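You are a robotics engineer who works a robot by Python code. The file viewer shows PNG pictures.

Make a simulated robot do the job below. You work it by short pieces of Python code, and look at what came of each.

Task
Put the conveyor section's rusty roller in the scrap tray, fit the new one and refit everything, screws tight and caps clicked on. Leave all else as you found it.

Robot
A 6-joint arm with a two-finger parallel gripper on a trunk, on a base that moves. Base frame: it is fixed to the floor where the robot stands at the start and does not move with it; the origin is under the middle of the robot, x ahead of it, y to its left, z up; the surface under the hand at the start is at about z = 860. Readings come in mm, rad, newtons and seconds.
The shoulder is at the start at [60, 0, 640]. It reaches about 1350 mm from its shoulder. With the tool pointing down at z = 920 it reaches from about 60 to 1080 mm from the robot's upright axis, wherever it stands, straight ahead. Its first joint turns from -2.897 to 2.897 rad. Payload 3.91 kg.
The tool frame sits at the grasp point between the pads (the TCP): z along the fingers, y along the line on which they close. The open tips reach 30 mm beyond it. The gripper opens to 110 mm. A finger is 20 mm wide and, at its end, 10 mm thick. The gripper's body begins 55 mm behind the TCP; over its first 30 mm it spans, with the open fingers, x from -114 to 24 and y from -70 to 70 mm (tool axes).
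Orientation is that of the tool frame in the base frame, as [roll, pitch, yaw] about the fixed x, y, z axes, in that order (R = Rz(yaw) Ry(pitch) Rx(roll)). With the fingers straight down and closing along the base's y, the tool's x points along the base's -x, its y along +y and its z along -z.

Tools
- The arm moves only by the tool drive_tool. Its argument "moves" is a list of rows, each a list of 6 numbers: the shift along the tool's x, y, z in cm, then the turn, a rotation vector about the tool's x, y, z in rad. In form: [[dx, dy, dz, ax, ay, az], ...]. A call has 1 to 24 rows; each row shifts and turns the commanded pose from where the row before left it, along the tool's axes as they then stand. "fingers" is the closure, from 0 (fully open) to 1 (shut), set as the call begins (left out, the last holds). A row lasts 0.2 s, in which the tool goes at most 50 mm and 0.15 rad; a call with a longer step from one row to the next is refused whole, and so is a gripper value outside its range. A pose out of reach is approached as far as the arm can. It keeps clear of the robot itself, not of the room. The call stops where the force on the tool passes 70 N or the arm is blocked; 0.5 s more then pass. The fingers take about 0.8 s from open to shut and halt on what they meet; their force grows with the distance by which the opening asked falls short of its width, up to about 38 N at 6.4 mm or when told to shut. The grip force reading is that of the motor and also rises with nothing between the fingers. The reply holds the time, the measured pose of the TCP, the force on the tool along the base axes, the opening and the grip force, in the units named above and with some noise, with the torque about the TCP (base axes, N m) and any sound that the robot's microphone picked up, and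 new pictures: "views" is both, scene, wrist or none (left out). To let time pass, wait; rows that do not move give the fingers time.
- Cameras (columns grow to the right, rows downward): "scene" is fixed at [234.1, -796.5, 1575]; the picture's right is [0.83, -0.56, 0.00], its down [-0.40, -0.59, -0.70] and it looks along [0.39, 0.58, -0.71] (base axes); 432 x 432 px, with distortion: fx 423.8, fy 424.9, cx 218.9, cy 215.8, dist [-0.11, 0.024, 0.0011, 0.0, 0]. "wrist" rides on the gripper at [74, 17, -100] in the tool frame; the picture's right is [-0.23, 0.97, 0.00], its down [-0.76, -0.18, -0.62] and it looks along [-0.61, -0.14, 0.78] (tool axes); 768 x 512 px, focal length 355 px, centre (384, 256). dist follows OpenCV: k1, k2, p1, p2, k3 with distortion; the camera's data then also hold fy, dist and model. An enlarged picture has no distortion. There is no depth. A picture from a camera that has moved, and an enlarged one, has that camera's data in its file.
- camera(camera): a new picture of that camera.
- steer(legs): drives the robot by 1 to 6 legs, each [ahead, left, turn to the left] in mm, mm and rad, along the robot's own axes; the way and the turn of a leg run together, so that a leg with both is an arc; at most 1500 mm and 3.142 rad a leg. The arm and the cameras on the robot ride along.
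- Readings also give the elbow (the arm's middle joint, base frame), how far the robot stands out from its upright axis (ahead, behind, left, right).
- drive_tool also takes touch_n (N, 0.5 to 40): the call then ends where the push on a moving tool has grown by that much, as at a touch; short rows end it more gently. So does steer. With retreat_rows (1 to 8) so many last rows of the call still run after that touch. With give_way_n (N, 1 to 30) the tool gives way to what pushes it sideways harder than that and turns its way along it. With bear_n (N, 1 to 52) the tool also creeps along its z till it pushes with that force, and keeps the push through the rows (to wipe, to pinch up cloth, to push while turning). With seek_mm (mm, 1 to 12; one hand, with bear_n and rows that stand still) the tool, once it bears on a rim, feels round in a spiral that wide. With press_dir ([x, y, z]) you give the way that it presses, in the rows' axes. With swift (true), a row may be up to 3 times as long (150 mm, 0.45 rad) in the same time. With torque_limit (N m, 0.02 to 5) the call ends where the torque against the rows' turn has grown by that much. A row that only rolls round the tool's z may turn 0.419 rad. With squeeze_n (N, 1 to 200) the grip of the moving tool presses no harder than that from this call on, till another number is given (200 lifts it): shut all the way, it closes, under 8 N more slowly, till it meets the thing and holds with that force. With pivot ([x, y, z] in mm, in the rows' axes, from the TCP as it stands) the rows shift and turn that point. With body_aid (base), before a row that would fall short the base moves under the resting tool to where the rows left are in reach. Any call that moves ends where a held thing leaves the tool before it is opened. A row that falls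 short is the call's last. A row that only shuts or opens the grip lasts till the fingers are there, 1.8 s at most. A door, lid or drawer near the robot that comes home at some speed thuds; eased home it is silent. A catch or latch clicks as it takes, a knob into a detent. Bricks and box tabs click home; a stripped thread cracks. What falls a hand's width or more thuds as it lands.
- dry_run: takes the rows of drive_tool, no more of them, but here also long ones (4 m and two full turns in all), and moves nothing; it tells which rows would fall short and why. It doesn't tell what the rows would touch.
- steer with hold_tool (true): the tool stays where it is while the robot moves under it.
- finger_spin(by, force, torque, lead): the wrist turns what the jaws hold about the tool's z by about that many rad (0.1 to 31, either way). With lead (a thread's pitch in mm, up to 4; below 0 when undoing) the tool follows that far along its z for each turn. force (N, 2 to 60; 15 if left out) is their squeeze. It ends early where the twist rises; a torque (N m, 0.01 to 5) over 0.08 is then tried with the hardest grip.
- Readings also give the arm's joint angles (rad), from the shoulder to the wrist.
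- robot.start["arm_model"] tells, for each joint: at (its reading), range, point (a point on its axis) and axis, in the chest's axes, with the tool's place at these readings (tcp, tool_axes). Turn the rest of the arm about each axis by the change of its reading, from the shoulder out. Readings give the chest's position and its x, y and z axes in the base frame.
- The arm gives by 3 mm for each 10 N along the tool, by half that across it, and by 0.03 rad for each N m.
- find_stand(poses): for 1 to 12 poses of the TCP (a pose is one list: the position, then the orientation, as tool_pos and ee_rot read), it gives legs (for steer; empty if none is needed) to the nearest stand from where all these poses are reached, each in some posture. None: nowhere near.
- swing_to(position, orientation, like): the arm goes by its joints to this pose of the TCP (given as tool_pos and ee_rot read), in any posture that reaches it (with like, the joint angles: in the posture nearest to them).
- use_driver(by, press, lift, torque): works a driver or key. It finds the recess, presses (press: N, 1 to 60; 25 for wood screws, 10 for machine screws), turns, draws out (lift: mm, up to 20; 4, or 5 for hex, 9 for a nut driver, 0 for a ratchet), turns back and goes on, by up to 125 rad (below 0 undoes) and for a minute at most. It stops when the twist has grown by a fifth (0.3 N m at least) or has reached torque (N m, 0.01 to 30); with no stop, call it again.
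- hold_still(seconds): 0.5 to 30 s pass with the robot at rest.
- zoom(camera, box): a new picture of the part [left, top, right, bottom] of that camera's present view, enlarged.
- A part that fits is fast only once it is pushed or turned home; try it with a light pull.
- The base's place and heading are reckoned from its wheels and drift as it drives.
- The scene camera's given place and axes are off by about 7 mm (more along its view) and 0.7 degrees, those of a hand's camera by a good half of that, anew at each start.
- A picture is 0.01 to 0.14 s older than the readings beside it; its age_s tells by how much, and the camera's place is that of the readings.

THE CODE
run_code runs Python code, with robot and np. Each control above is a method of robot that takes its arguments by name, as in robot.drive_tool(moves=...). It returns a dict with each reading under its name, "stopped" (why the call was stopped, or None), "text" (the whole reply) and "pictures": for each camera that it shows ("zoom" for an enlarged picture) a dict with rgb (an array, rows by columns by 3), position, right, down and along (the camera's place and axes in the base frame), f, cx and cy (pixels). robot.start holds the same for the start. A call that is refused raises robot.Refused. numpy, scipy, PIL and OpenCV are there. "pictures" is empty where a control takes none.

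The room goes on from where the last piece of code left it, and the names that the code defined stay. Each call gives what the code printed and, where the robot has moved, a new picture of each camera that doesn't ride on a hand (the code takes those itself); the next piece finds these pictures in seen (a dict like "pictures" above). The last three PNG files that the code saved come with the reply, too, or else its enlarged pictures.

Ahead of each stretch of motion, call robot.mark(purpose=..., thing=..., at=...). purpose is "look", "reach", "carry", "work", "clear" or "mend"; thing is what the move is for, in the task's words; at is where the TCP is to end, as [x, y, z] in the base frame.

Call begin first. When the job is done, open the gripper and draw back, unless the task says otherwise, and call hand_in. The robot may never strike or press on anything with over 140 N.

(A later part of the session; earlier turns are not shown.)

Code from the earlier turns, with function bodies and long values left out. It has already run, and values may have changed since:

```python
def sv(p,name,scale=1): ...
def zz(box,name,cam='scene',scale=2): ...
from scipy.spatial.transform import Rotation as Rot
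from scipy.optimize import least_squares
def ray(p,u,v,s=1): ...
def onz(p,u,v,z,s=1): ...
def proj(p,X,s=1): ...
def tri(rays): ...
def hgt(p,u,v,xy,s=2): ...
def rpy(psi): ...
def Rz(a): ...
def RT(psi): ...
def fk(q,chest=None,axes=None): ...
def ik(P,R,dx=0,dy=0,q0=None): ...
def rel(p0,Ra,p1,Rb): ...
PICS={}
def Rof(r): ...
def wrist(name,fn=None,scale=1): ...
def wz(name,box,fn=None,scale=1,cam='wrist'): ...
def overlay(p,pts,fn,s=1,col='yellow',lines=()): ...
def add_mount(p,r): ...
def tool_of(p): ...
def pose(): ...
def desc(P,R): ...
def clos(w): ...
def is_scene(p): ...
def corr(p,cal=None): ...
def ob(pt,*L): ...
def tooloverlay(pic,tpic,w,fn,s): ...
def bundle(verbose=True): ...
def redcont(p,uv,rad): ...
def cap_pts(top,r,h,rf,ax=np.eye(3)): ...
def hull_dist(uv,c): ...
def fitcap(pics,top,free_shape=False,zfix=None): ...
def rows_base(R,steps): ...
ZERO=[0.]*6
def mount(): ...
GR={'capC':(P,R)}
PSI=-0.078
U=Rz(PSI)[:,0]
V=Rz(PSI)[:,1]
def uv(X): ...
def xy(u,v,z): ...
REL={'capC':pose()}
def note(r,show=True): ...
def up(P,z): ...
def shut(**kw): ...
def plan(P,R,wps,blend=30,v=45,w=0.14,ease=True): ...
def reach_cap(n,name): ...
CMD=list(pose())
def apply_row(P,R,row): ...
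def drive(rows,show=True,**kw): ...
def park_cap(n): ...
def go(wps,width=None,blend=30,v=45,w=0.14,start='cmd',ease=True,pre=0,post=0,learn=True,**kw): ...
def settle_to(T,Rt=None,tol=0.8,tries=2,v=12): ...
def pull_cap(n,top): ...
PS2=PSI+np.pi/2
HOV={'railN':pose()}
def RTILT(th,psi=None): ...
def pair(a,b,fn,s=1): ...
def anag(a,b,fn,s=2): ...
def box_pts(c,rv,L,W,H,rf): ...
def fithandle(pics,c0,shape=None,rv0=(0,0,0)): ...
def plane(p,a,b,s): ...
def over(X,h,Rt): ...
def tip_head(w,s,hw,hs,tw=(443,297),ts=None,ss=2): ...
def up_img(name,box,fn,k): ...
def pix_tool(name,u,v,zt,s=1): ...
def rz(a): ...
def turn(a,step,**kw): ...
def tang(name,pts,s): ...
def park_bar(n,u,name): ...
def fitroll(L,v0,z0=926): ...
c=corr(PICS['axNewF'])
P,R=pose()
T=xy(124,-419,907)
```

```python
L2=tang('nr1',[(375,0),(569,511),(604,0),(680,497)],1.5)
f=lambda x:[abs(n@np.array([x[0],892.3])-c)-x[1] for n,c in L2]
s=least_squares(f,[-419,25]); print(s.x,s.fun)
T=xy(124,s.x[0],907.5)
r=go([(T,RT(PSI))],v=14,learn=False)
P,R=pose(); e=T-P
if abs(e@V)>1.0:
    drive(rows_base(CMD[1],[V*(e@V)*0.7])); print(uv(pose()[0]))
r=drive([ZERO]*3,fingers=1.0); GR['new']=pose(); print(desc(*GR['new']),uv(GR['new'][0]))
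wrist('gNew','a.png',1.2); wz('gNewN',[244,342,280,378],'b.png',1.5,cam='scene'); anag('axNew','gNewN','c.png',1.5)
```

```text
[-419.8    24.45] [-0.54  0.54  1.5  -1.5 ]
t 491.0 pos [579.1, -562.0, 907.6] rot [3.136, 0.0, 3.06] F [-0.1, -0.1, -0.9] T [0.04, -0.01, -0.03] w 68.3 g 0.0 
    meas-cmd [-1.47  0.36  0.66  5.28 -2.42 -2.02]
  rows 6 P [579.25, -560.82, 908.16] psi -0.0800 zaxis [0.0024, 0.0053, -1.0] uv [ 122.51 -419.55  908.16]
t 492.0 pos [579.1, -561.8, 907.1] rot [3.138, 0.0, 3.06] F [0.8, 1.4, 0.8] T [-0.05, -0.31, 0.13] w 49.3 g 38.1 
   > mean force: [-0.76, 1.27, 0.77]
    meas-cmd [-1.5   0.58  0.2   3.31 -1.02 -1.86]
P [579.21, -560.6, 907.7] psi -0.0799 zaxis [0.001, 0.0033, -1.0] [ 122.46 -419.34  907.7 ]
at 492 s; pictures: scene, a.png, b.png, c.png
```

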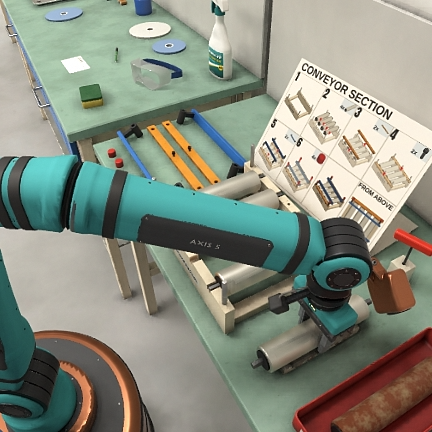

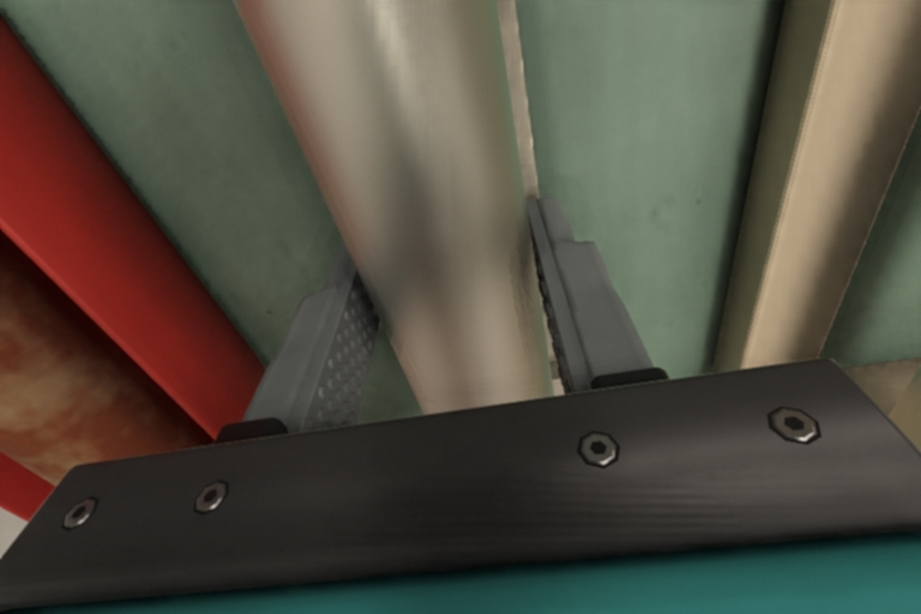

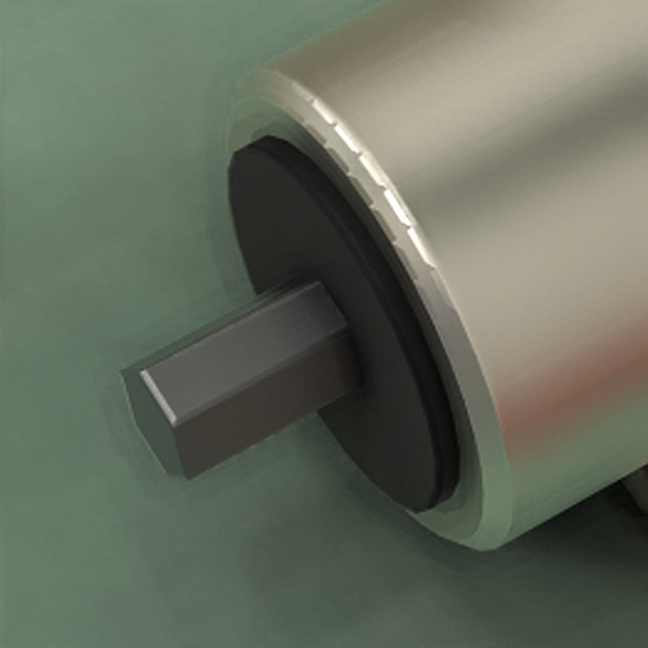

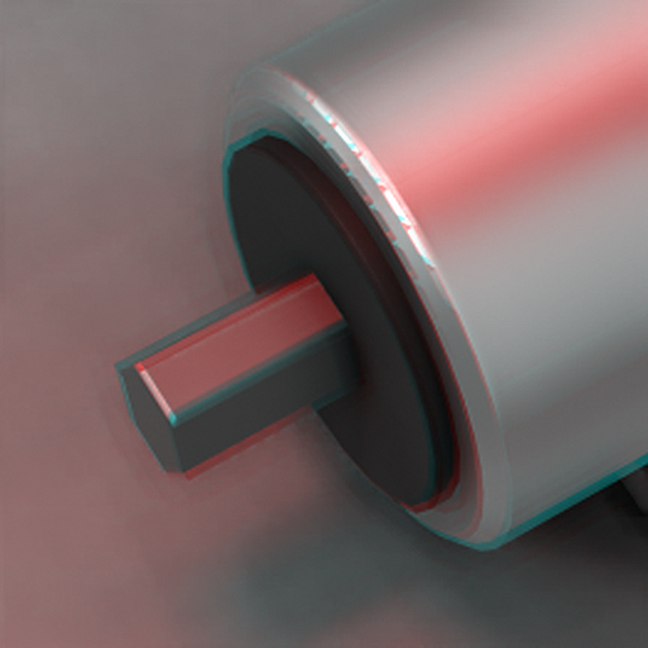

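```python
P,R=pose()
T=xy(122.8,-192,942)
robot.mark(purpose='carry',thing='new roller into the empty slots',at=T.tolist())
r=go([(up(P,930),RT(PSI),15),(up(P,1068),RT(PSI),38),(up(T,1068),RT(PSI)),(up(T,1000),None,30),(up(T,963),None,18)],blend=35,v=38,post=1)
wz('iNewN',[182,238,218,274],'a.png',2,cam='scene'); wz('iNewF',[285,190,333,238],'b.png',2,cam='scene'); wrist('iNew','c.png',1.2);
```

```text
t 495.8 pos [597.5, -333.3, 963.2] rot [3.139, 0.001, 3.062] F [-0.3, 0.2, -6.0] T [0.0, -0.03, -0.02] w 49.3 g 37.5 
    meas-cmd [-0.85 -0.    0.37  1.9  -0.18 -2.45]
  rows 18 P [596.41, -333.99, 963.37] psi -0.0804 zaxis [0.0002, 0.0019, -1.0] uv [ 121.95 -192.07  963.37]
at 496 s; pictures: scene, a.png, b.png, c.png
```

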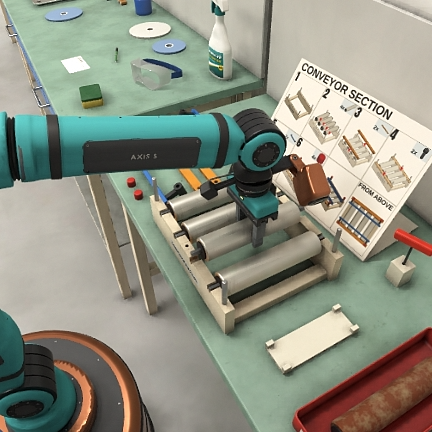

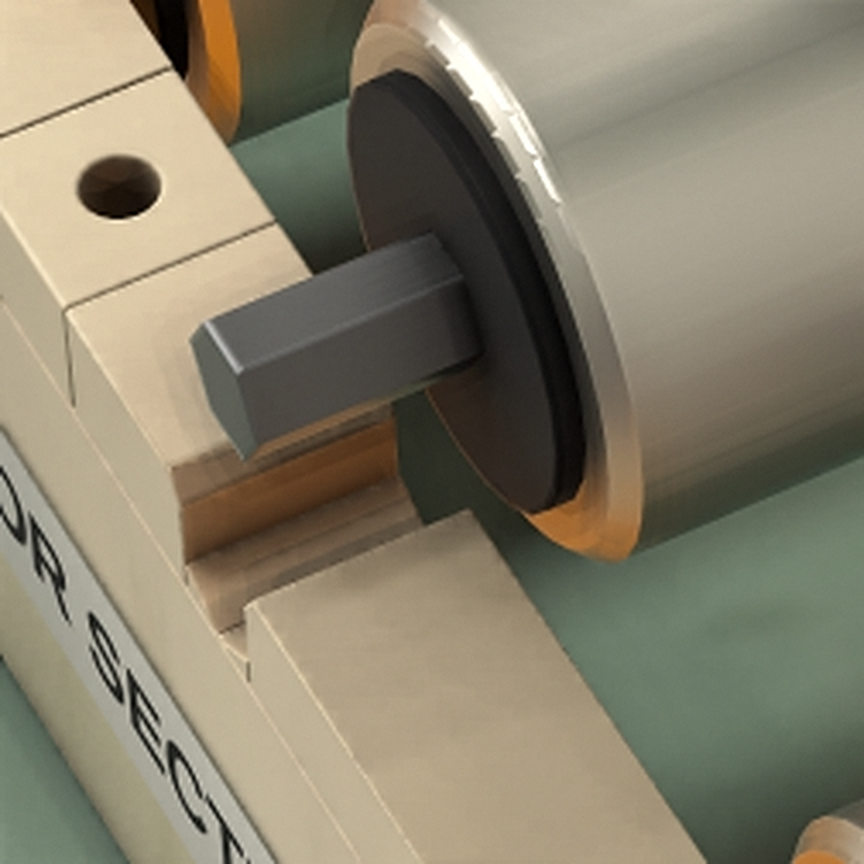

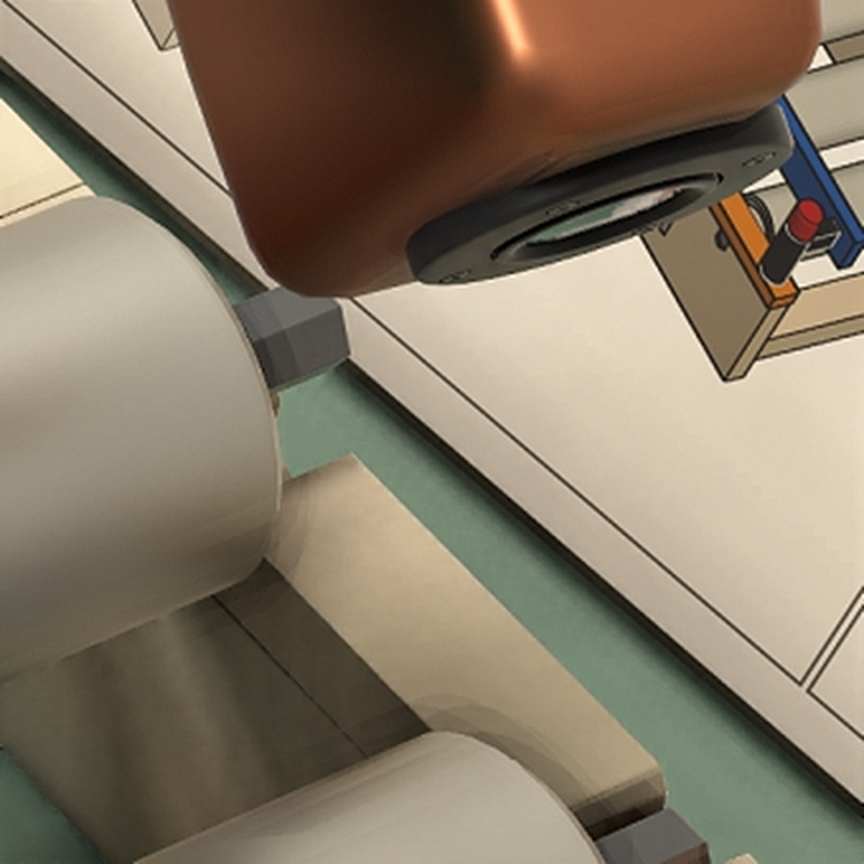

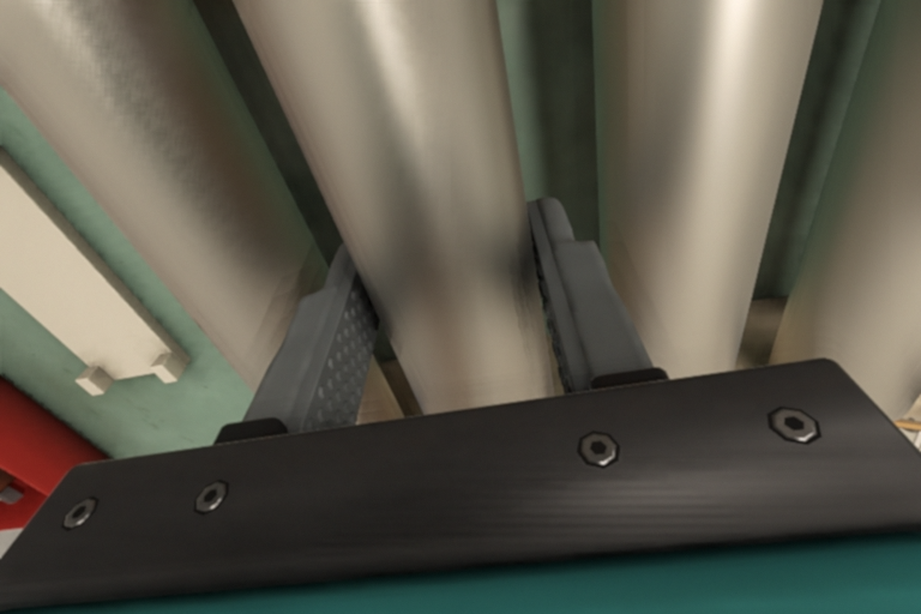

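```python
r=drive(rows_base(CMD[1],[[0,0,-4]]*3+[[0,0,-2]]*3+[[0,0,-1.3]]*8),touch_n=9)
P,R=pose(); print(desc(P,R),uv(P))
wz('sNewN',[182,243,218,279],'a.png',2,cam='scene'); wz('sNewF',[285,195,333,243],'b.png',2,cam='scene');
```

```text
t 499.0 pos [597.5, -334.1, 938.5] rot [3.141, 0.003, 3.062] F [-0.1, -0.5, -4.8] T [0.01, 0.14, 0.03] w 49.3 g 38.1 STOP
   > stopped in row 14: the force on the tool changed by as much as was asked; the commanded pose now lies on the row's line, as far along as the tool got
    meas-cmd [ 1.09  0.01  0.    0.88 -3.29 -0.96]
P [598.05, -333.98, 940.71] psi -0.0793 zaxis [0.0033, 0.0011, -1.0] [ 123.58 -191.93  940.71]
at 499 s; pictures: scene, a.png, b.png
```

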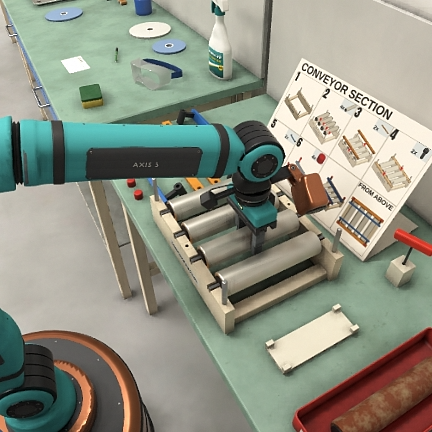

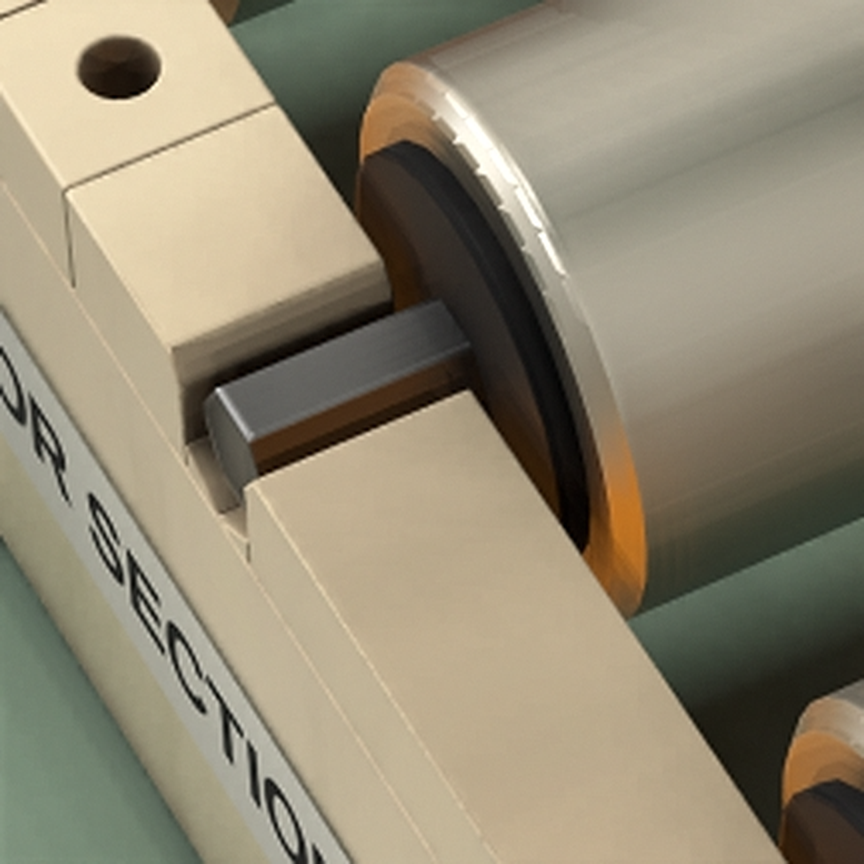

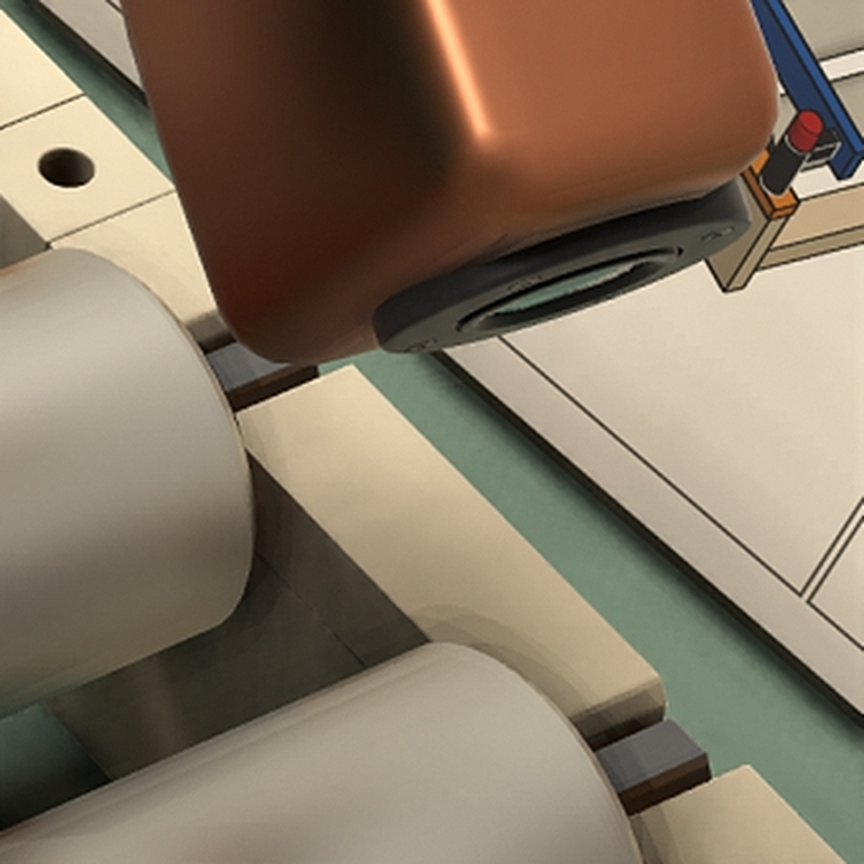

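```python
P,R=pose()
Pb,Rb=REL['barN']
robot.mark(purpose='reach',thing='near clamp bar',at=Pb.tolist())
r=go([(up(P,1030),None,28),(xy(128,40,1040),RT(PSI+1.0)),(up(Pb,985),RT(PS2))],width=60,pre=1,blend=35,w=0.145)
wz('nrN',[182,243,218,279],cam='scene'); wz('nrF',[285,195,333,243],cam='scene'); anag('slotN','nrN','b.png',1.2); anag('slotF','nrF','c.png',1.2)
r=go([(up(Pb,912),RT(PS2))],width=35,v=25)
wz('rbN1',[270,100,510,260],'a.png',1.5);
```

```text
t 504.2 pos [637.4, 67.7, 982.8] rot [-3.139, -0.002, -1.643] F [-0.1, -0.5, -0.8] T [0.0, 0.02, 0.0] w 60.1 g 0.0 
    meas-cmd [-0.16 -0.49 -2.46 -2.44 -0.84  3.91]
  rows 18 P [638.0, 67.2, 982.54] psi 1.4967 zaxis [0.0008, -0.0024, -1.0] uv [132.15 211.14 982.54]
t 505.7 pos [637.9, 69.5, 912.1] rot [-3.139, -0.002, -1.643] F [0.6, -1.0, 0.2] T [0.03, -0.03, 0.0] w 35.2 g 0.0 
    meas-cmd [-0.15  0.63  1.22 -4.38 -1.44  4.58]
  rows 6 P [638.01, 68.32, 913.22] psi 1.4974 zaxis [0.0014, -0.0044, -1.0] uv [132.07 212.25 913.22]
at 506 s; pictures: scene, b.png, c.png, a.png
```

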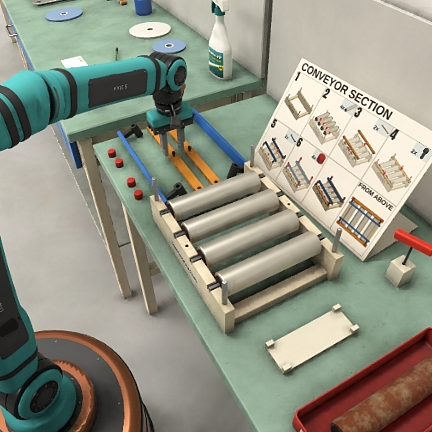

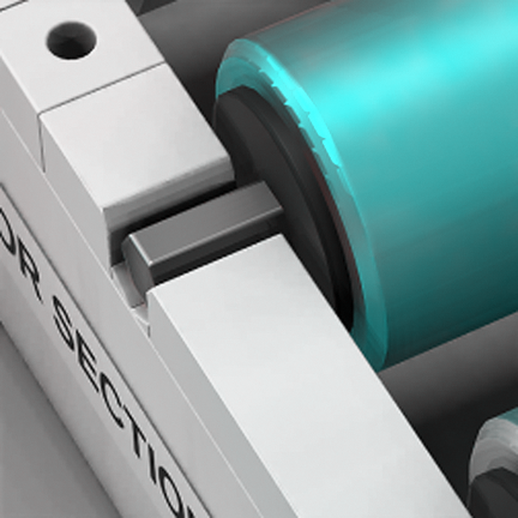

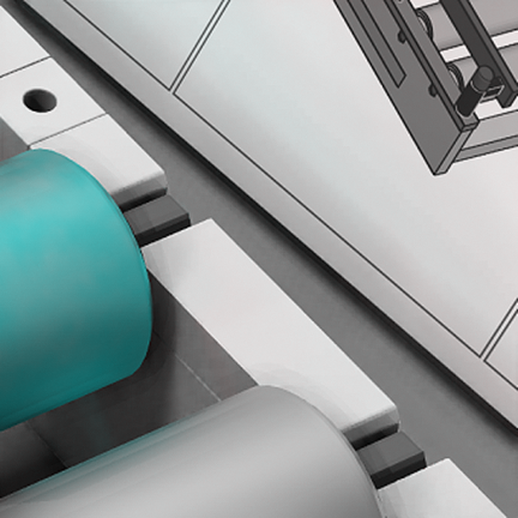

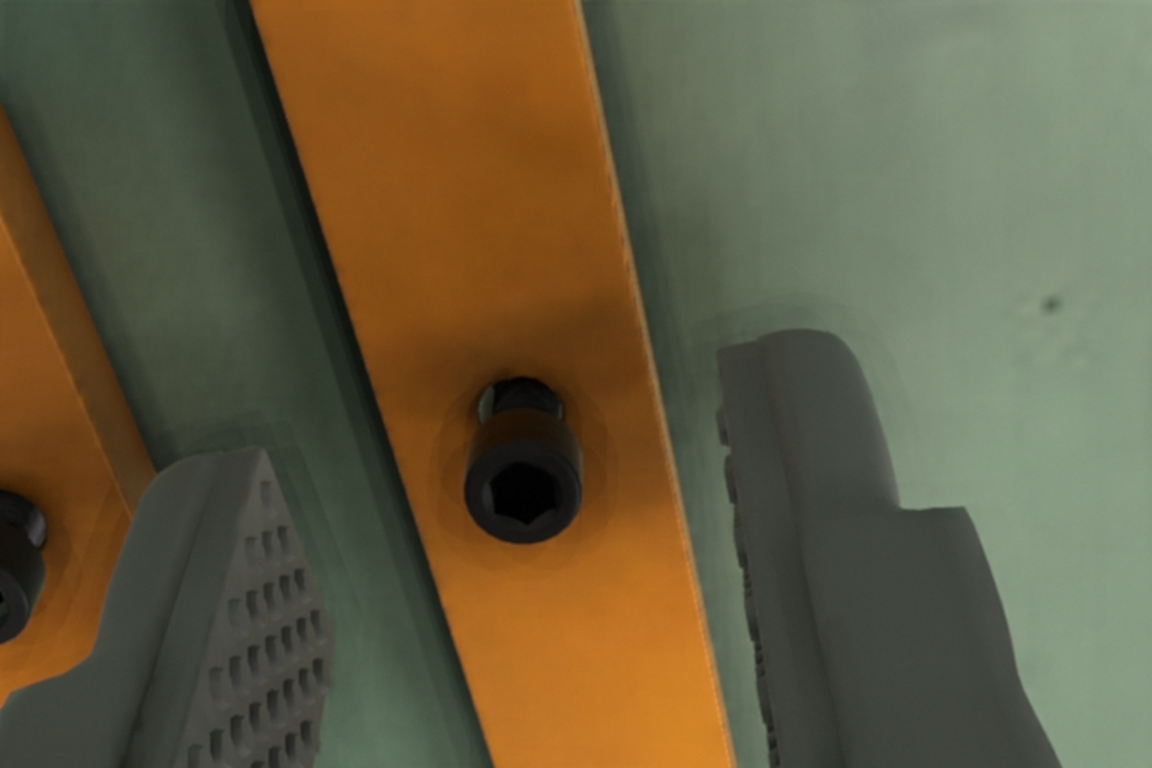

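```python
Rn=Rot.from_rotvec([0,0,-0.003]).as_matrix()@RT(PS2)
r=go([(up(Pb,892.3),Rn)],v=8,learn=False)
r=drive([ZERO]*3,fingers=1.0); G2={'barN':pose()}; print(desc(*G2['barN']),uv(G2['barN'][0]),'was',desc(*REL['barN']),uv(Pb))
wz('rbN2',[270,100,510,260]); anag('relbarN','rbN2','a.png',1.5)
```

```text
t 507.2 pos [636.4, 67.4, 892.9] rot [-3.136, 0.003, -1.652] F [-0.5, 0.6, -0.2] T [0.0, -0.07, 0.01] w 35.2 g 0.1 
    meas-cmd [-2.4  -0.07  0.57  2.46 -4.18 -0.43]
  rows 6 P [635.76, 67.62, 892.87] psi 1.4894 zaxis [0.0042, 0.0025, -1.0] uv [129.89 211.38 892.87]
t 508.1 pos [636.7, 67.4, 892.9] rot [-3.138, 0.003, -1.652] F [-0.8, 0.4, 2.5] T [0.07, 0.04, 0.06] w 23.6 g 37.9 
   > mean force: [-0.56, -0.26, 0.6]
    meas-cmd [-0.66 -0.21  0.76  1.33 -2.68 -1.7 ]
P [637.51, 67.48, 893.06] psi 1.4881 zaxis [0.0027, 0.0013, -1.0] [131.64 211.38 893.06] was P [638.16, 67.69, 892.39] psi 1.4910 zaxis [0.0054, -0.0032, -1.0] [132.27 211.64 892.39]
at 508 s; pictures: scene, a.png
```

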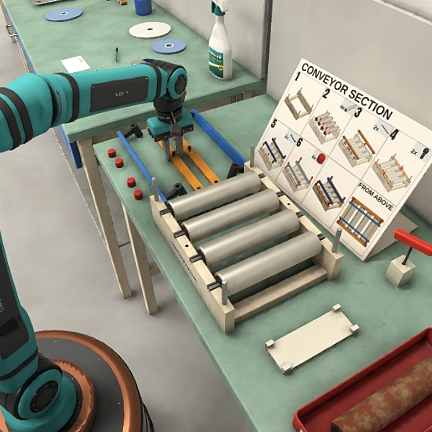

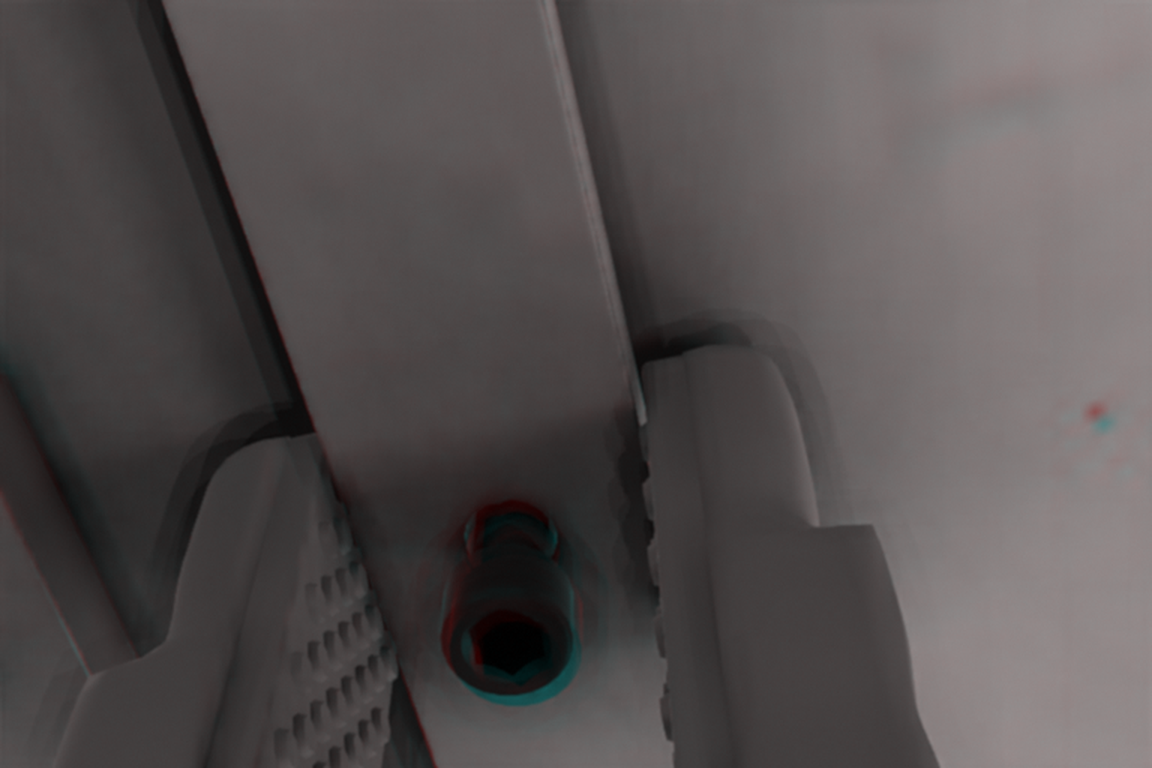

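```python
P,R=pose()
Ph,Rh=HOV['barN']
T=xy(-0.3,-153.3,1034)
Rn=RT(1.4908)
robot.mark(purpose='carry',thing='near clamp bar onto its pins',at=up(T,965.5).tolist())
r=go([(up(P,915),None,14),(up(P,1066),Rn,38),(up(T,1066),Rn),(T,Rn,15)],blend=22,v=38,post=1)
wz('iBNsA',[190,240,262,312],'b.png',2,cam='scene'); anag('hBNsA','iBNsA','a.png',2); wz('iBNsC',[125,140,197,212],cam='scene'); anag('hBNsC','iBNsC','c.png',2); wrist('iBNf');
print('ref',desc(Ph,Rh),uv(Ph))
```

```text
t 513.2 pos [478.8, -285.4, 1034.0] rot [-3.141, 0.0, -1.653] F [0.2, 0.9, -1.6] T [-0.02, -0.02, -0.03] w 23.6 g 38.2 
    meas-cmd [ 0.1   1.05 -0.87  0.68  1.01 -1.55]
  rows 21 P [477.65, -284.76, 1033.13] psi 1.4893 zaxis [-0.001, 0.0007, -1.0] uv [  -0.28 -152.25 1033.13]
ref P [477.5, -286.5, 1032.74] psi 1.4902 zaxis [0.0021, -0.0029, -1.0] [  -0.31 -153.99 1032.74]
at 513 s; pictures: scene, b.png, a.png, c.png
```

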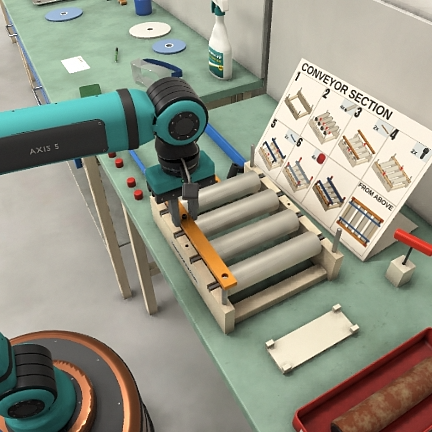

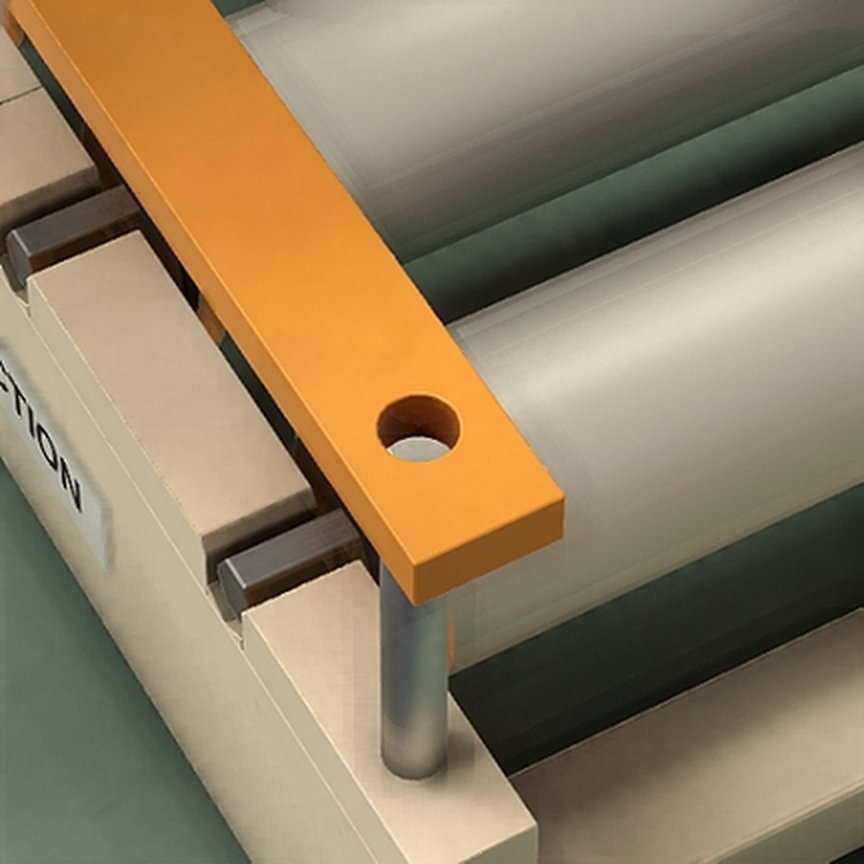

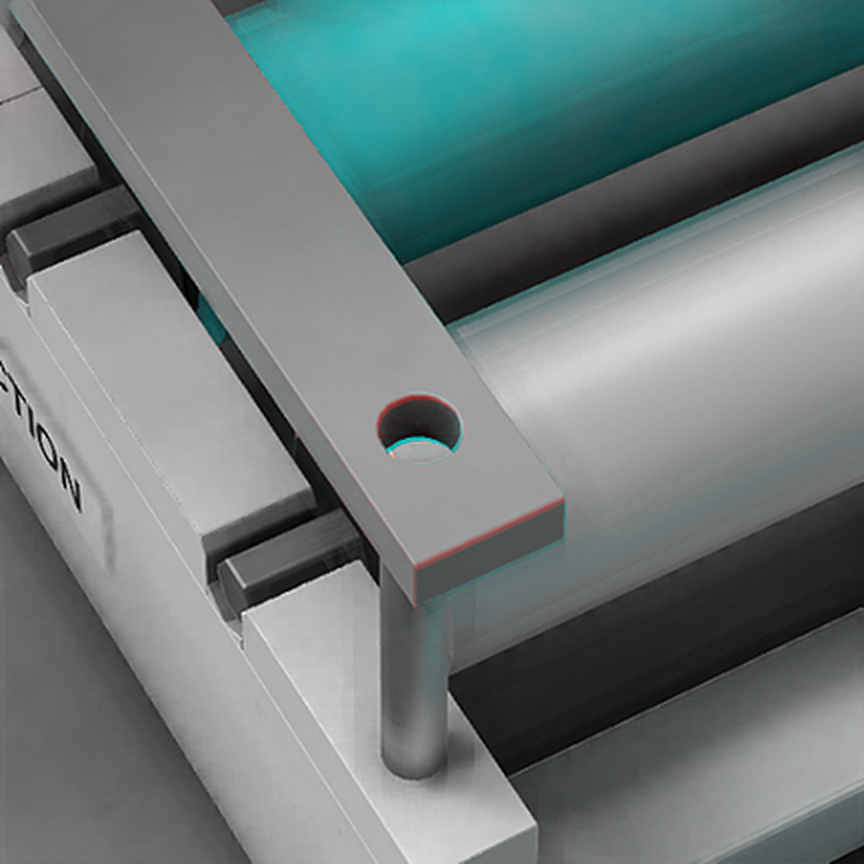

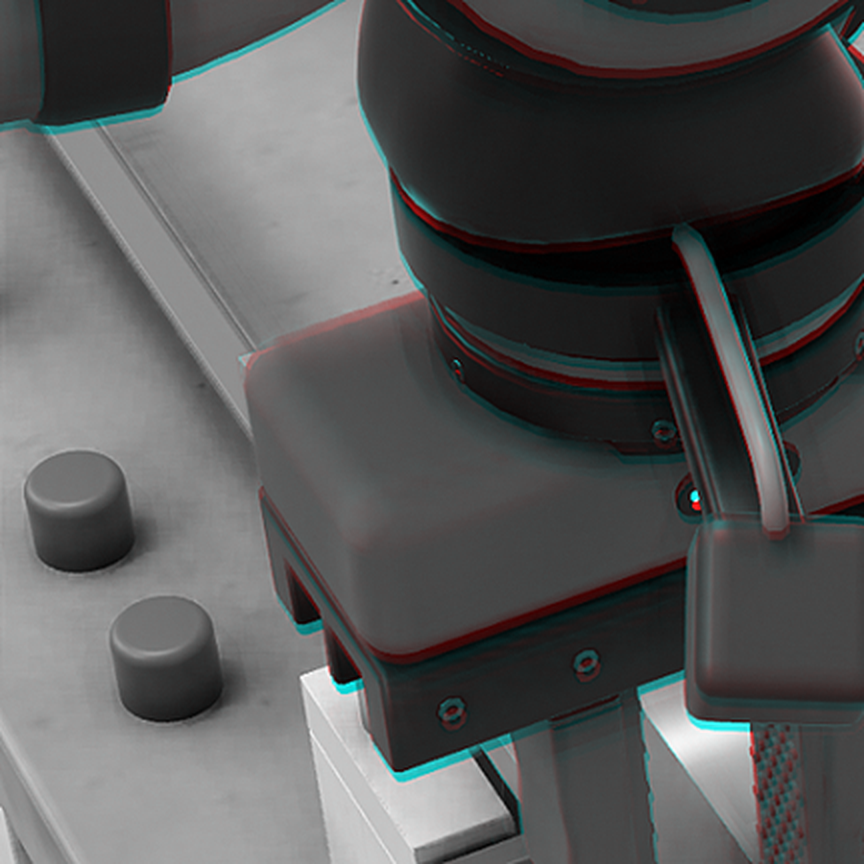

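```python
r=drive(rows_base(CMD[1],[U*-.2+V*-.3+[0,0,-2.5]]+[[0,0,-2]]*5+[[0,0,-5]]*9+[[0,0,-2]]*2+[[0,0,-1.4]]*7),touch_n=5)
P,R=pose(); print(desc(P,R),uv(P))
wz('sBNsA',[195,255,267,327],'a.png',2,cam='scene'); wz('sBN',[270,100,510,260],'b.png',1.5);
```

```text
t 518.4 pos [476.7, -285.2, 965.8] rot [-3.141, 0.0, -1.653] F [0.0, -1.1, -3.3] T [-0.01, 0.01, -0.03] w 23.6 g 37.7 STOP
   > stopped in row 23: the force on the tool changed by as much as was asked; the commanded pose now lies on the row's line, as far along as the tool got
    meas-cmd [-0.75  0.01  0.   -0.07  0.95 -0.97]
P [476.62, -285.72, 966.08] psi 1.4896 zaxis [-0.0011, 0.0, -1.0] [  -1.24 -153.28  966.08]
at 518 s; pictures: scene, a.png, b.png
```

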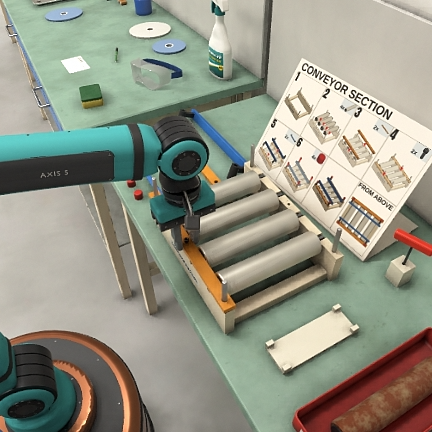

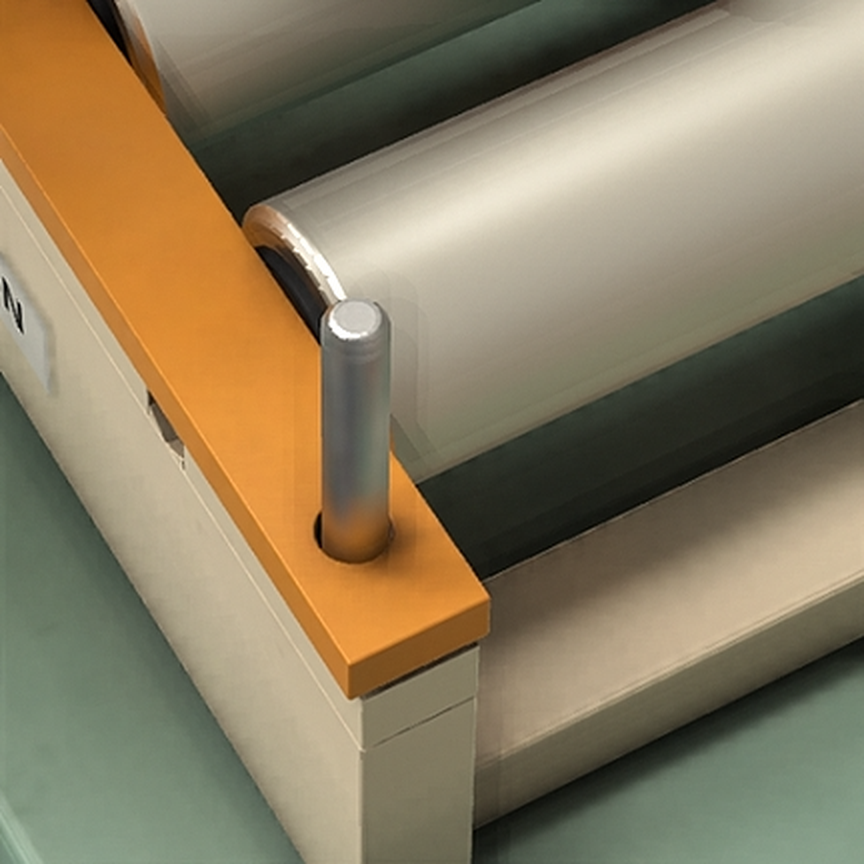

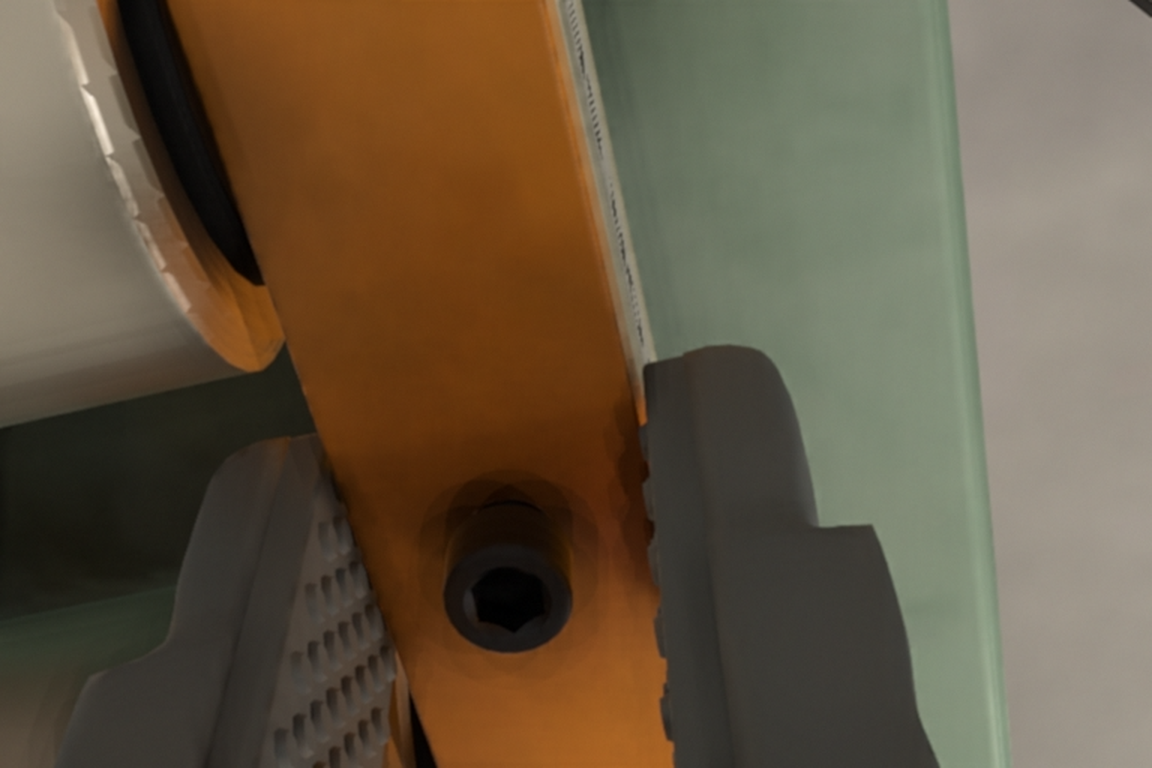

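```python
P,R=pose()
Pb,Rb=REL['barF']
robot.mark(purpose='reach',thing='far clamp bar',at=Pb.tolist())
r=go([(up(P,1048),None,28),(up(Pb,1040),RT(PS2)),(up(Pb,912),RT(PS2),35)],width=35,pre=1,blend=35)
wz('chkA',[195,255,267,327],cam='scene'); anag('gBNsA','chkA','b.png',1.5)
r=go([(up(Pb,893),RT(PS2))],v=8,learn=False)
r=drive([ZERO]*3,fingers=1.0); G2['barF']=pose(); print(desc(*G2['barF']),uv(G2['barF'][0]),'was',desc(*REL['barF']),uv(Pb))
wz('rbF2',[270,100,510,260]); anag('relbarF','rbF2','a.png',1.5)
```

```text
t 523.5 pos [685.2, 64.8, 911.8] rot [-3.141, 0.0, -1.653] F [-0.7, -0.5, 0.3] T [-0.02, 0.02, -0.01] w 34.7 g 0.0 
    meas-cmd [-0.71 -0.89  1.82  0.78  1.48 -2.67]
  rows 19 P [685.04, 63.17, 913.82] psi 1.4901 zaxis [-0.0015, 0.0008, -1.0] uv [179.37 210.79 913.82]
t 524.8 pos [685.8, 63.8, 894.1] rot [3.14, 0.0, -1.653] F [0.8, -0.1, -0.7] T [0.0, 0.03, 0.01] w 34.7 g 0.0 
    meas-cmd [-0.32 -0.21  0.16 -0.19  1.08 -3.37]
  rows 5 P [685.43, 63.86, 893.16] psi 1.4894 zaxis [-0.0011, -0.0002, -1.0] uv [179.7  211.5  893.16]
t 525.8 pos [685.0, 64.2, 894.0] rot [3.14, -0.002, -1.653] F [-0.5, 1.0, 0.2] T [0.01, 0.0, 0.0] w 23.5 g 38.0 
   > mean force: [-0.03, 0.14, -0.03]
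    meas-cmd [-0.57  0.54  0.99  1.12  4.17 -2.8 ]
P [685.18, 64.6, 893.99] psi 1.4900 zaxis [-0.0042, 0.0011, -1.0] [179.39 212.22 893.99] was P [685.76, 64.06, 893.5] psi 1.4920 zaxis [-0.001, 0.0003, -1.0] [180.01 211.73 893.5 ]
at 526 s; pictures: scene, b.png, a.png
```

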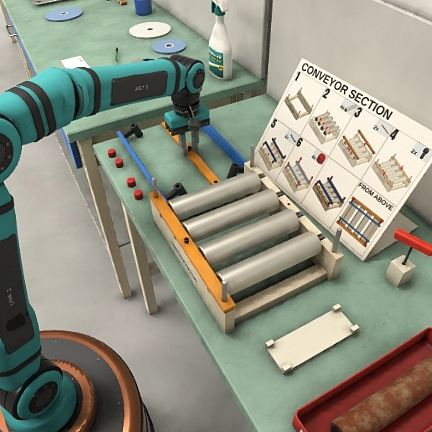

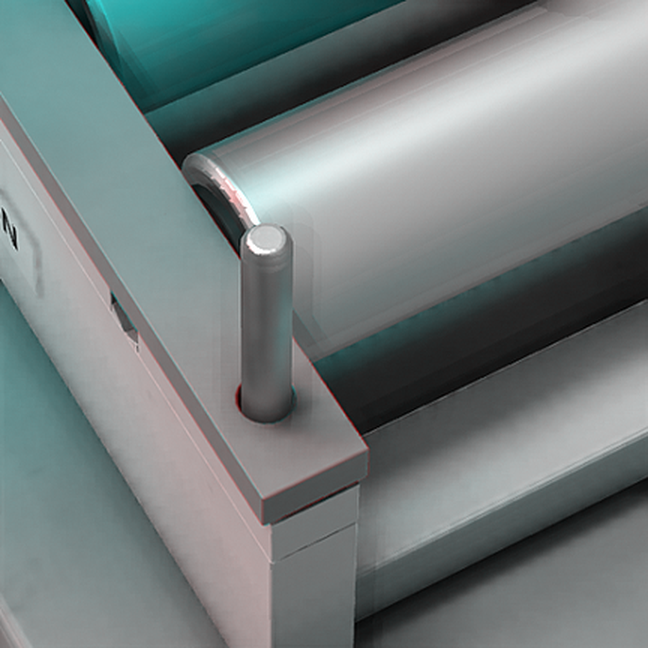

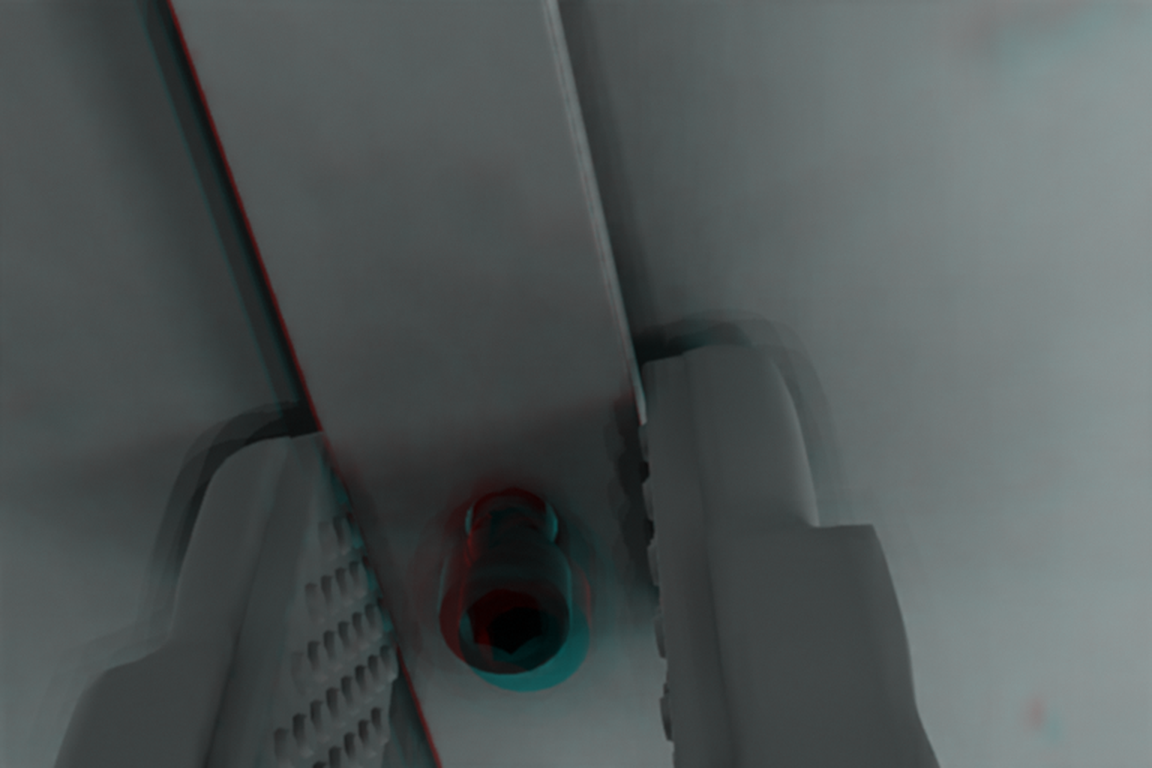

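```python
anag('ZA','chkA','c.png',2)
P,R=pose()
Ph,Rh=HOV['barF']
T=xy(249.5,-154.4,1036.5)
Rn=RT(1.4935)
robot.mark(purpose='carry',thing='far clamp bar onto its pins',at=up(T,967.5).tolist())
r=go([(up(P,915),None,14),(up(P,1066),Rn,38),(up(T,1066),Rn),(T,Rn,15)],blend=22,v=38,post=1)
wz('iBFsB',[305,195,377,267],cam='scene'); anag('hBFsB','iBFsB','a.png',2); wz('iBFsD',[220,115,292,187],cam='scene'); anag('hBFsD','iBFsD','b.png',2); wrist('iBFf');
print('ref',desc(Ph,Rh),uv(Ph))
```

```text
t 530.7 pos [724.6, -304.0, 1038.2] rot [3.14, 0.0, -1.653] F [0.3, -0.1, -1.3] T [-0.01, -0.02, 0.0] w 23.5 g 38.4 
    meas-cmd [-1.82  2.01  3.49 -0.6   2.93 -3.25]
  rows 20 P [724.69, -304.37, 1039.99] psi 1.4903 zaxis [-0.0029, -0.0006, -1.0] uv [ 247.53 -152.54 1039.99]
ref P [726.32, -307.24, 1035.84] psi 1.4936 zaxis [0.0028, -0.0031, -1.0] [ 249.38 -155.28 1035.84]
at 531 s; pictures: scene, c.png, a.png, b.png
```

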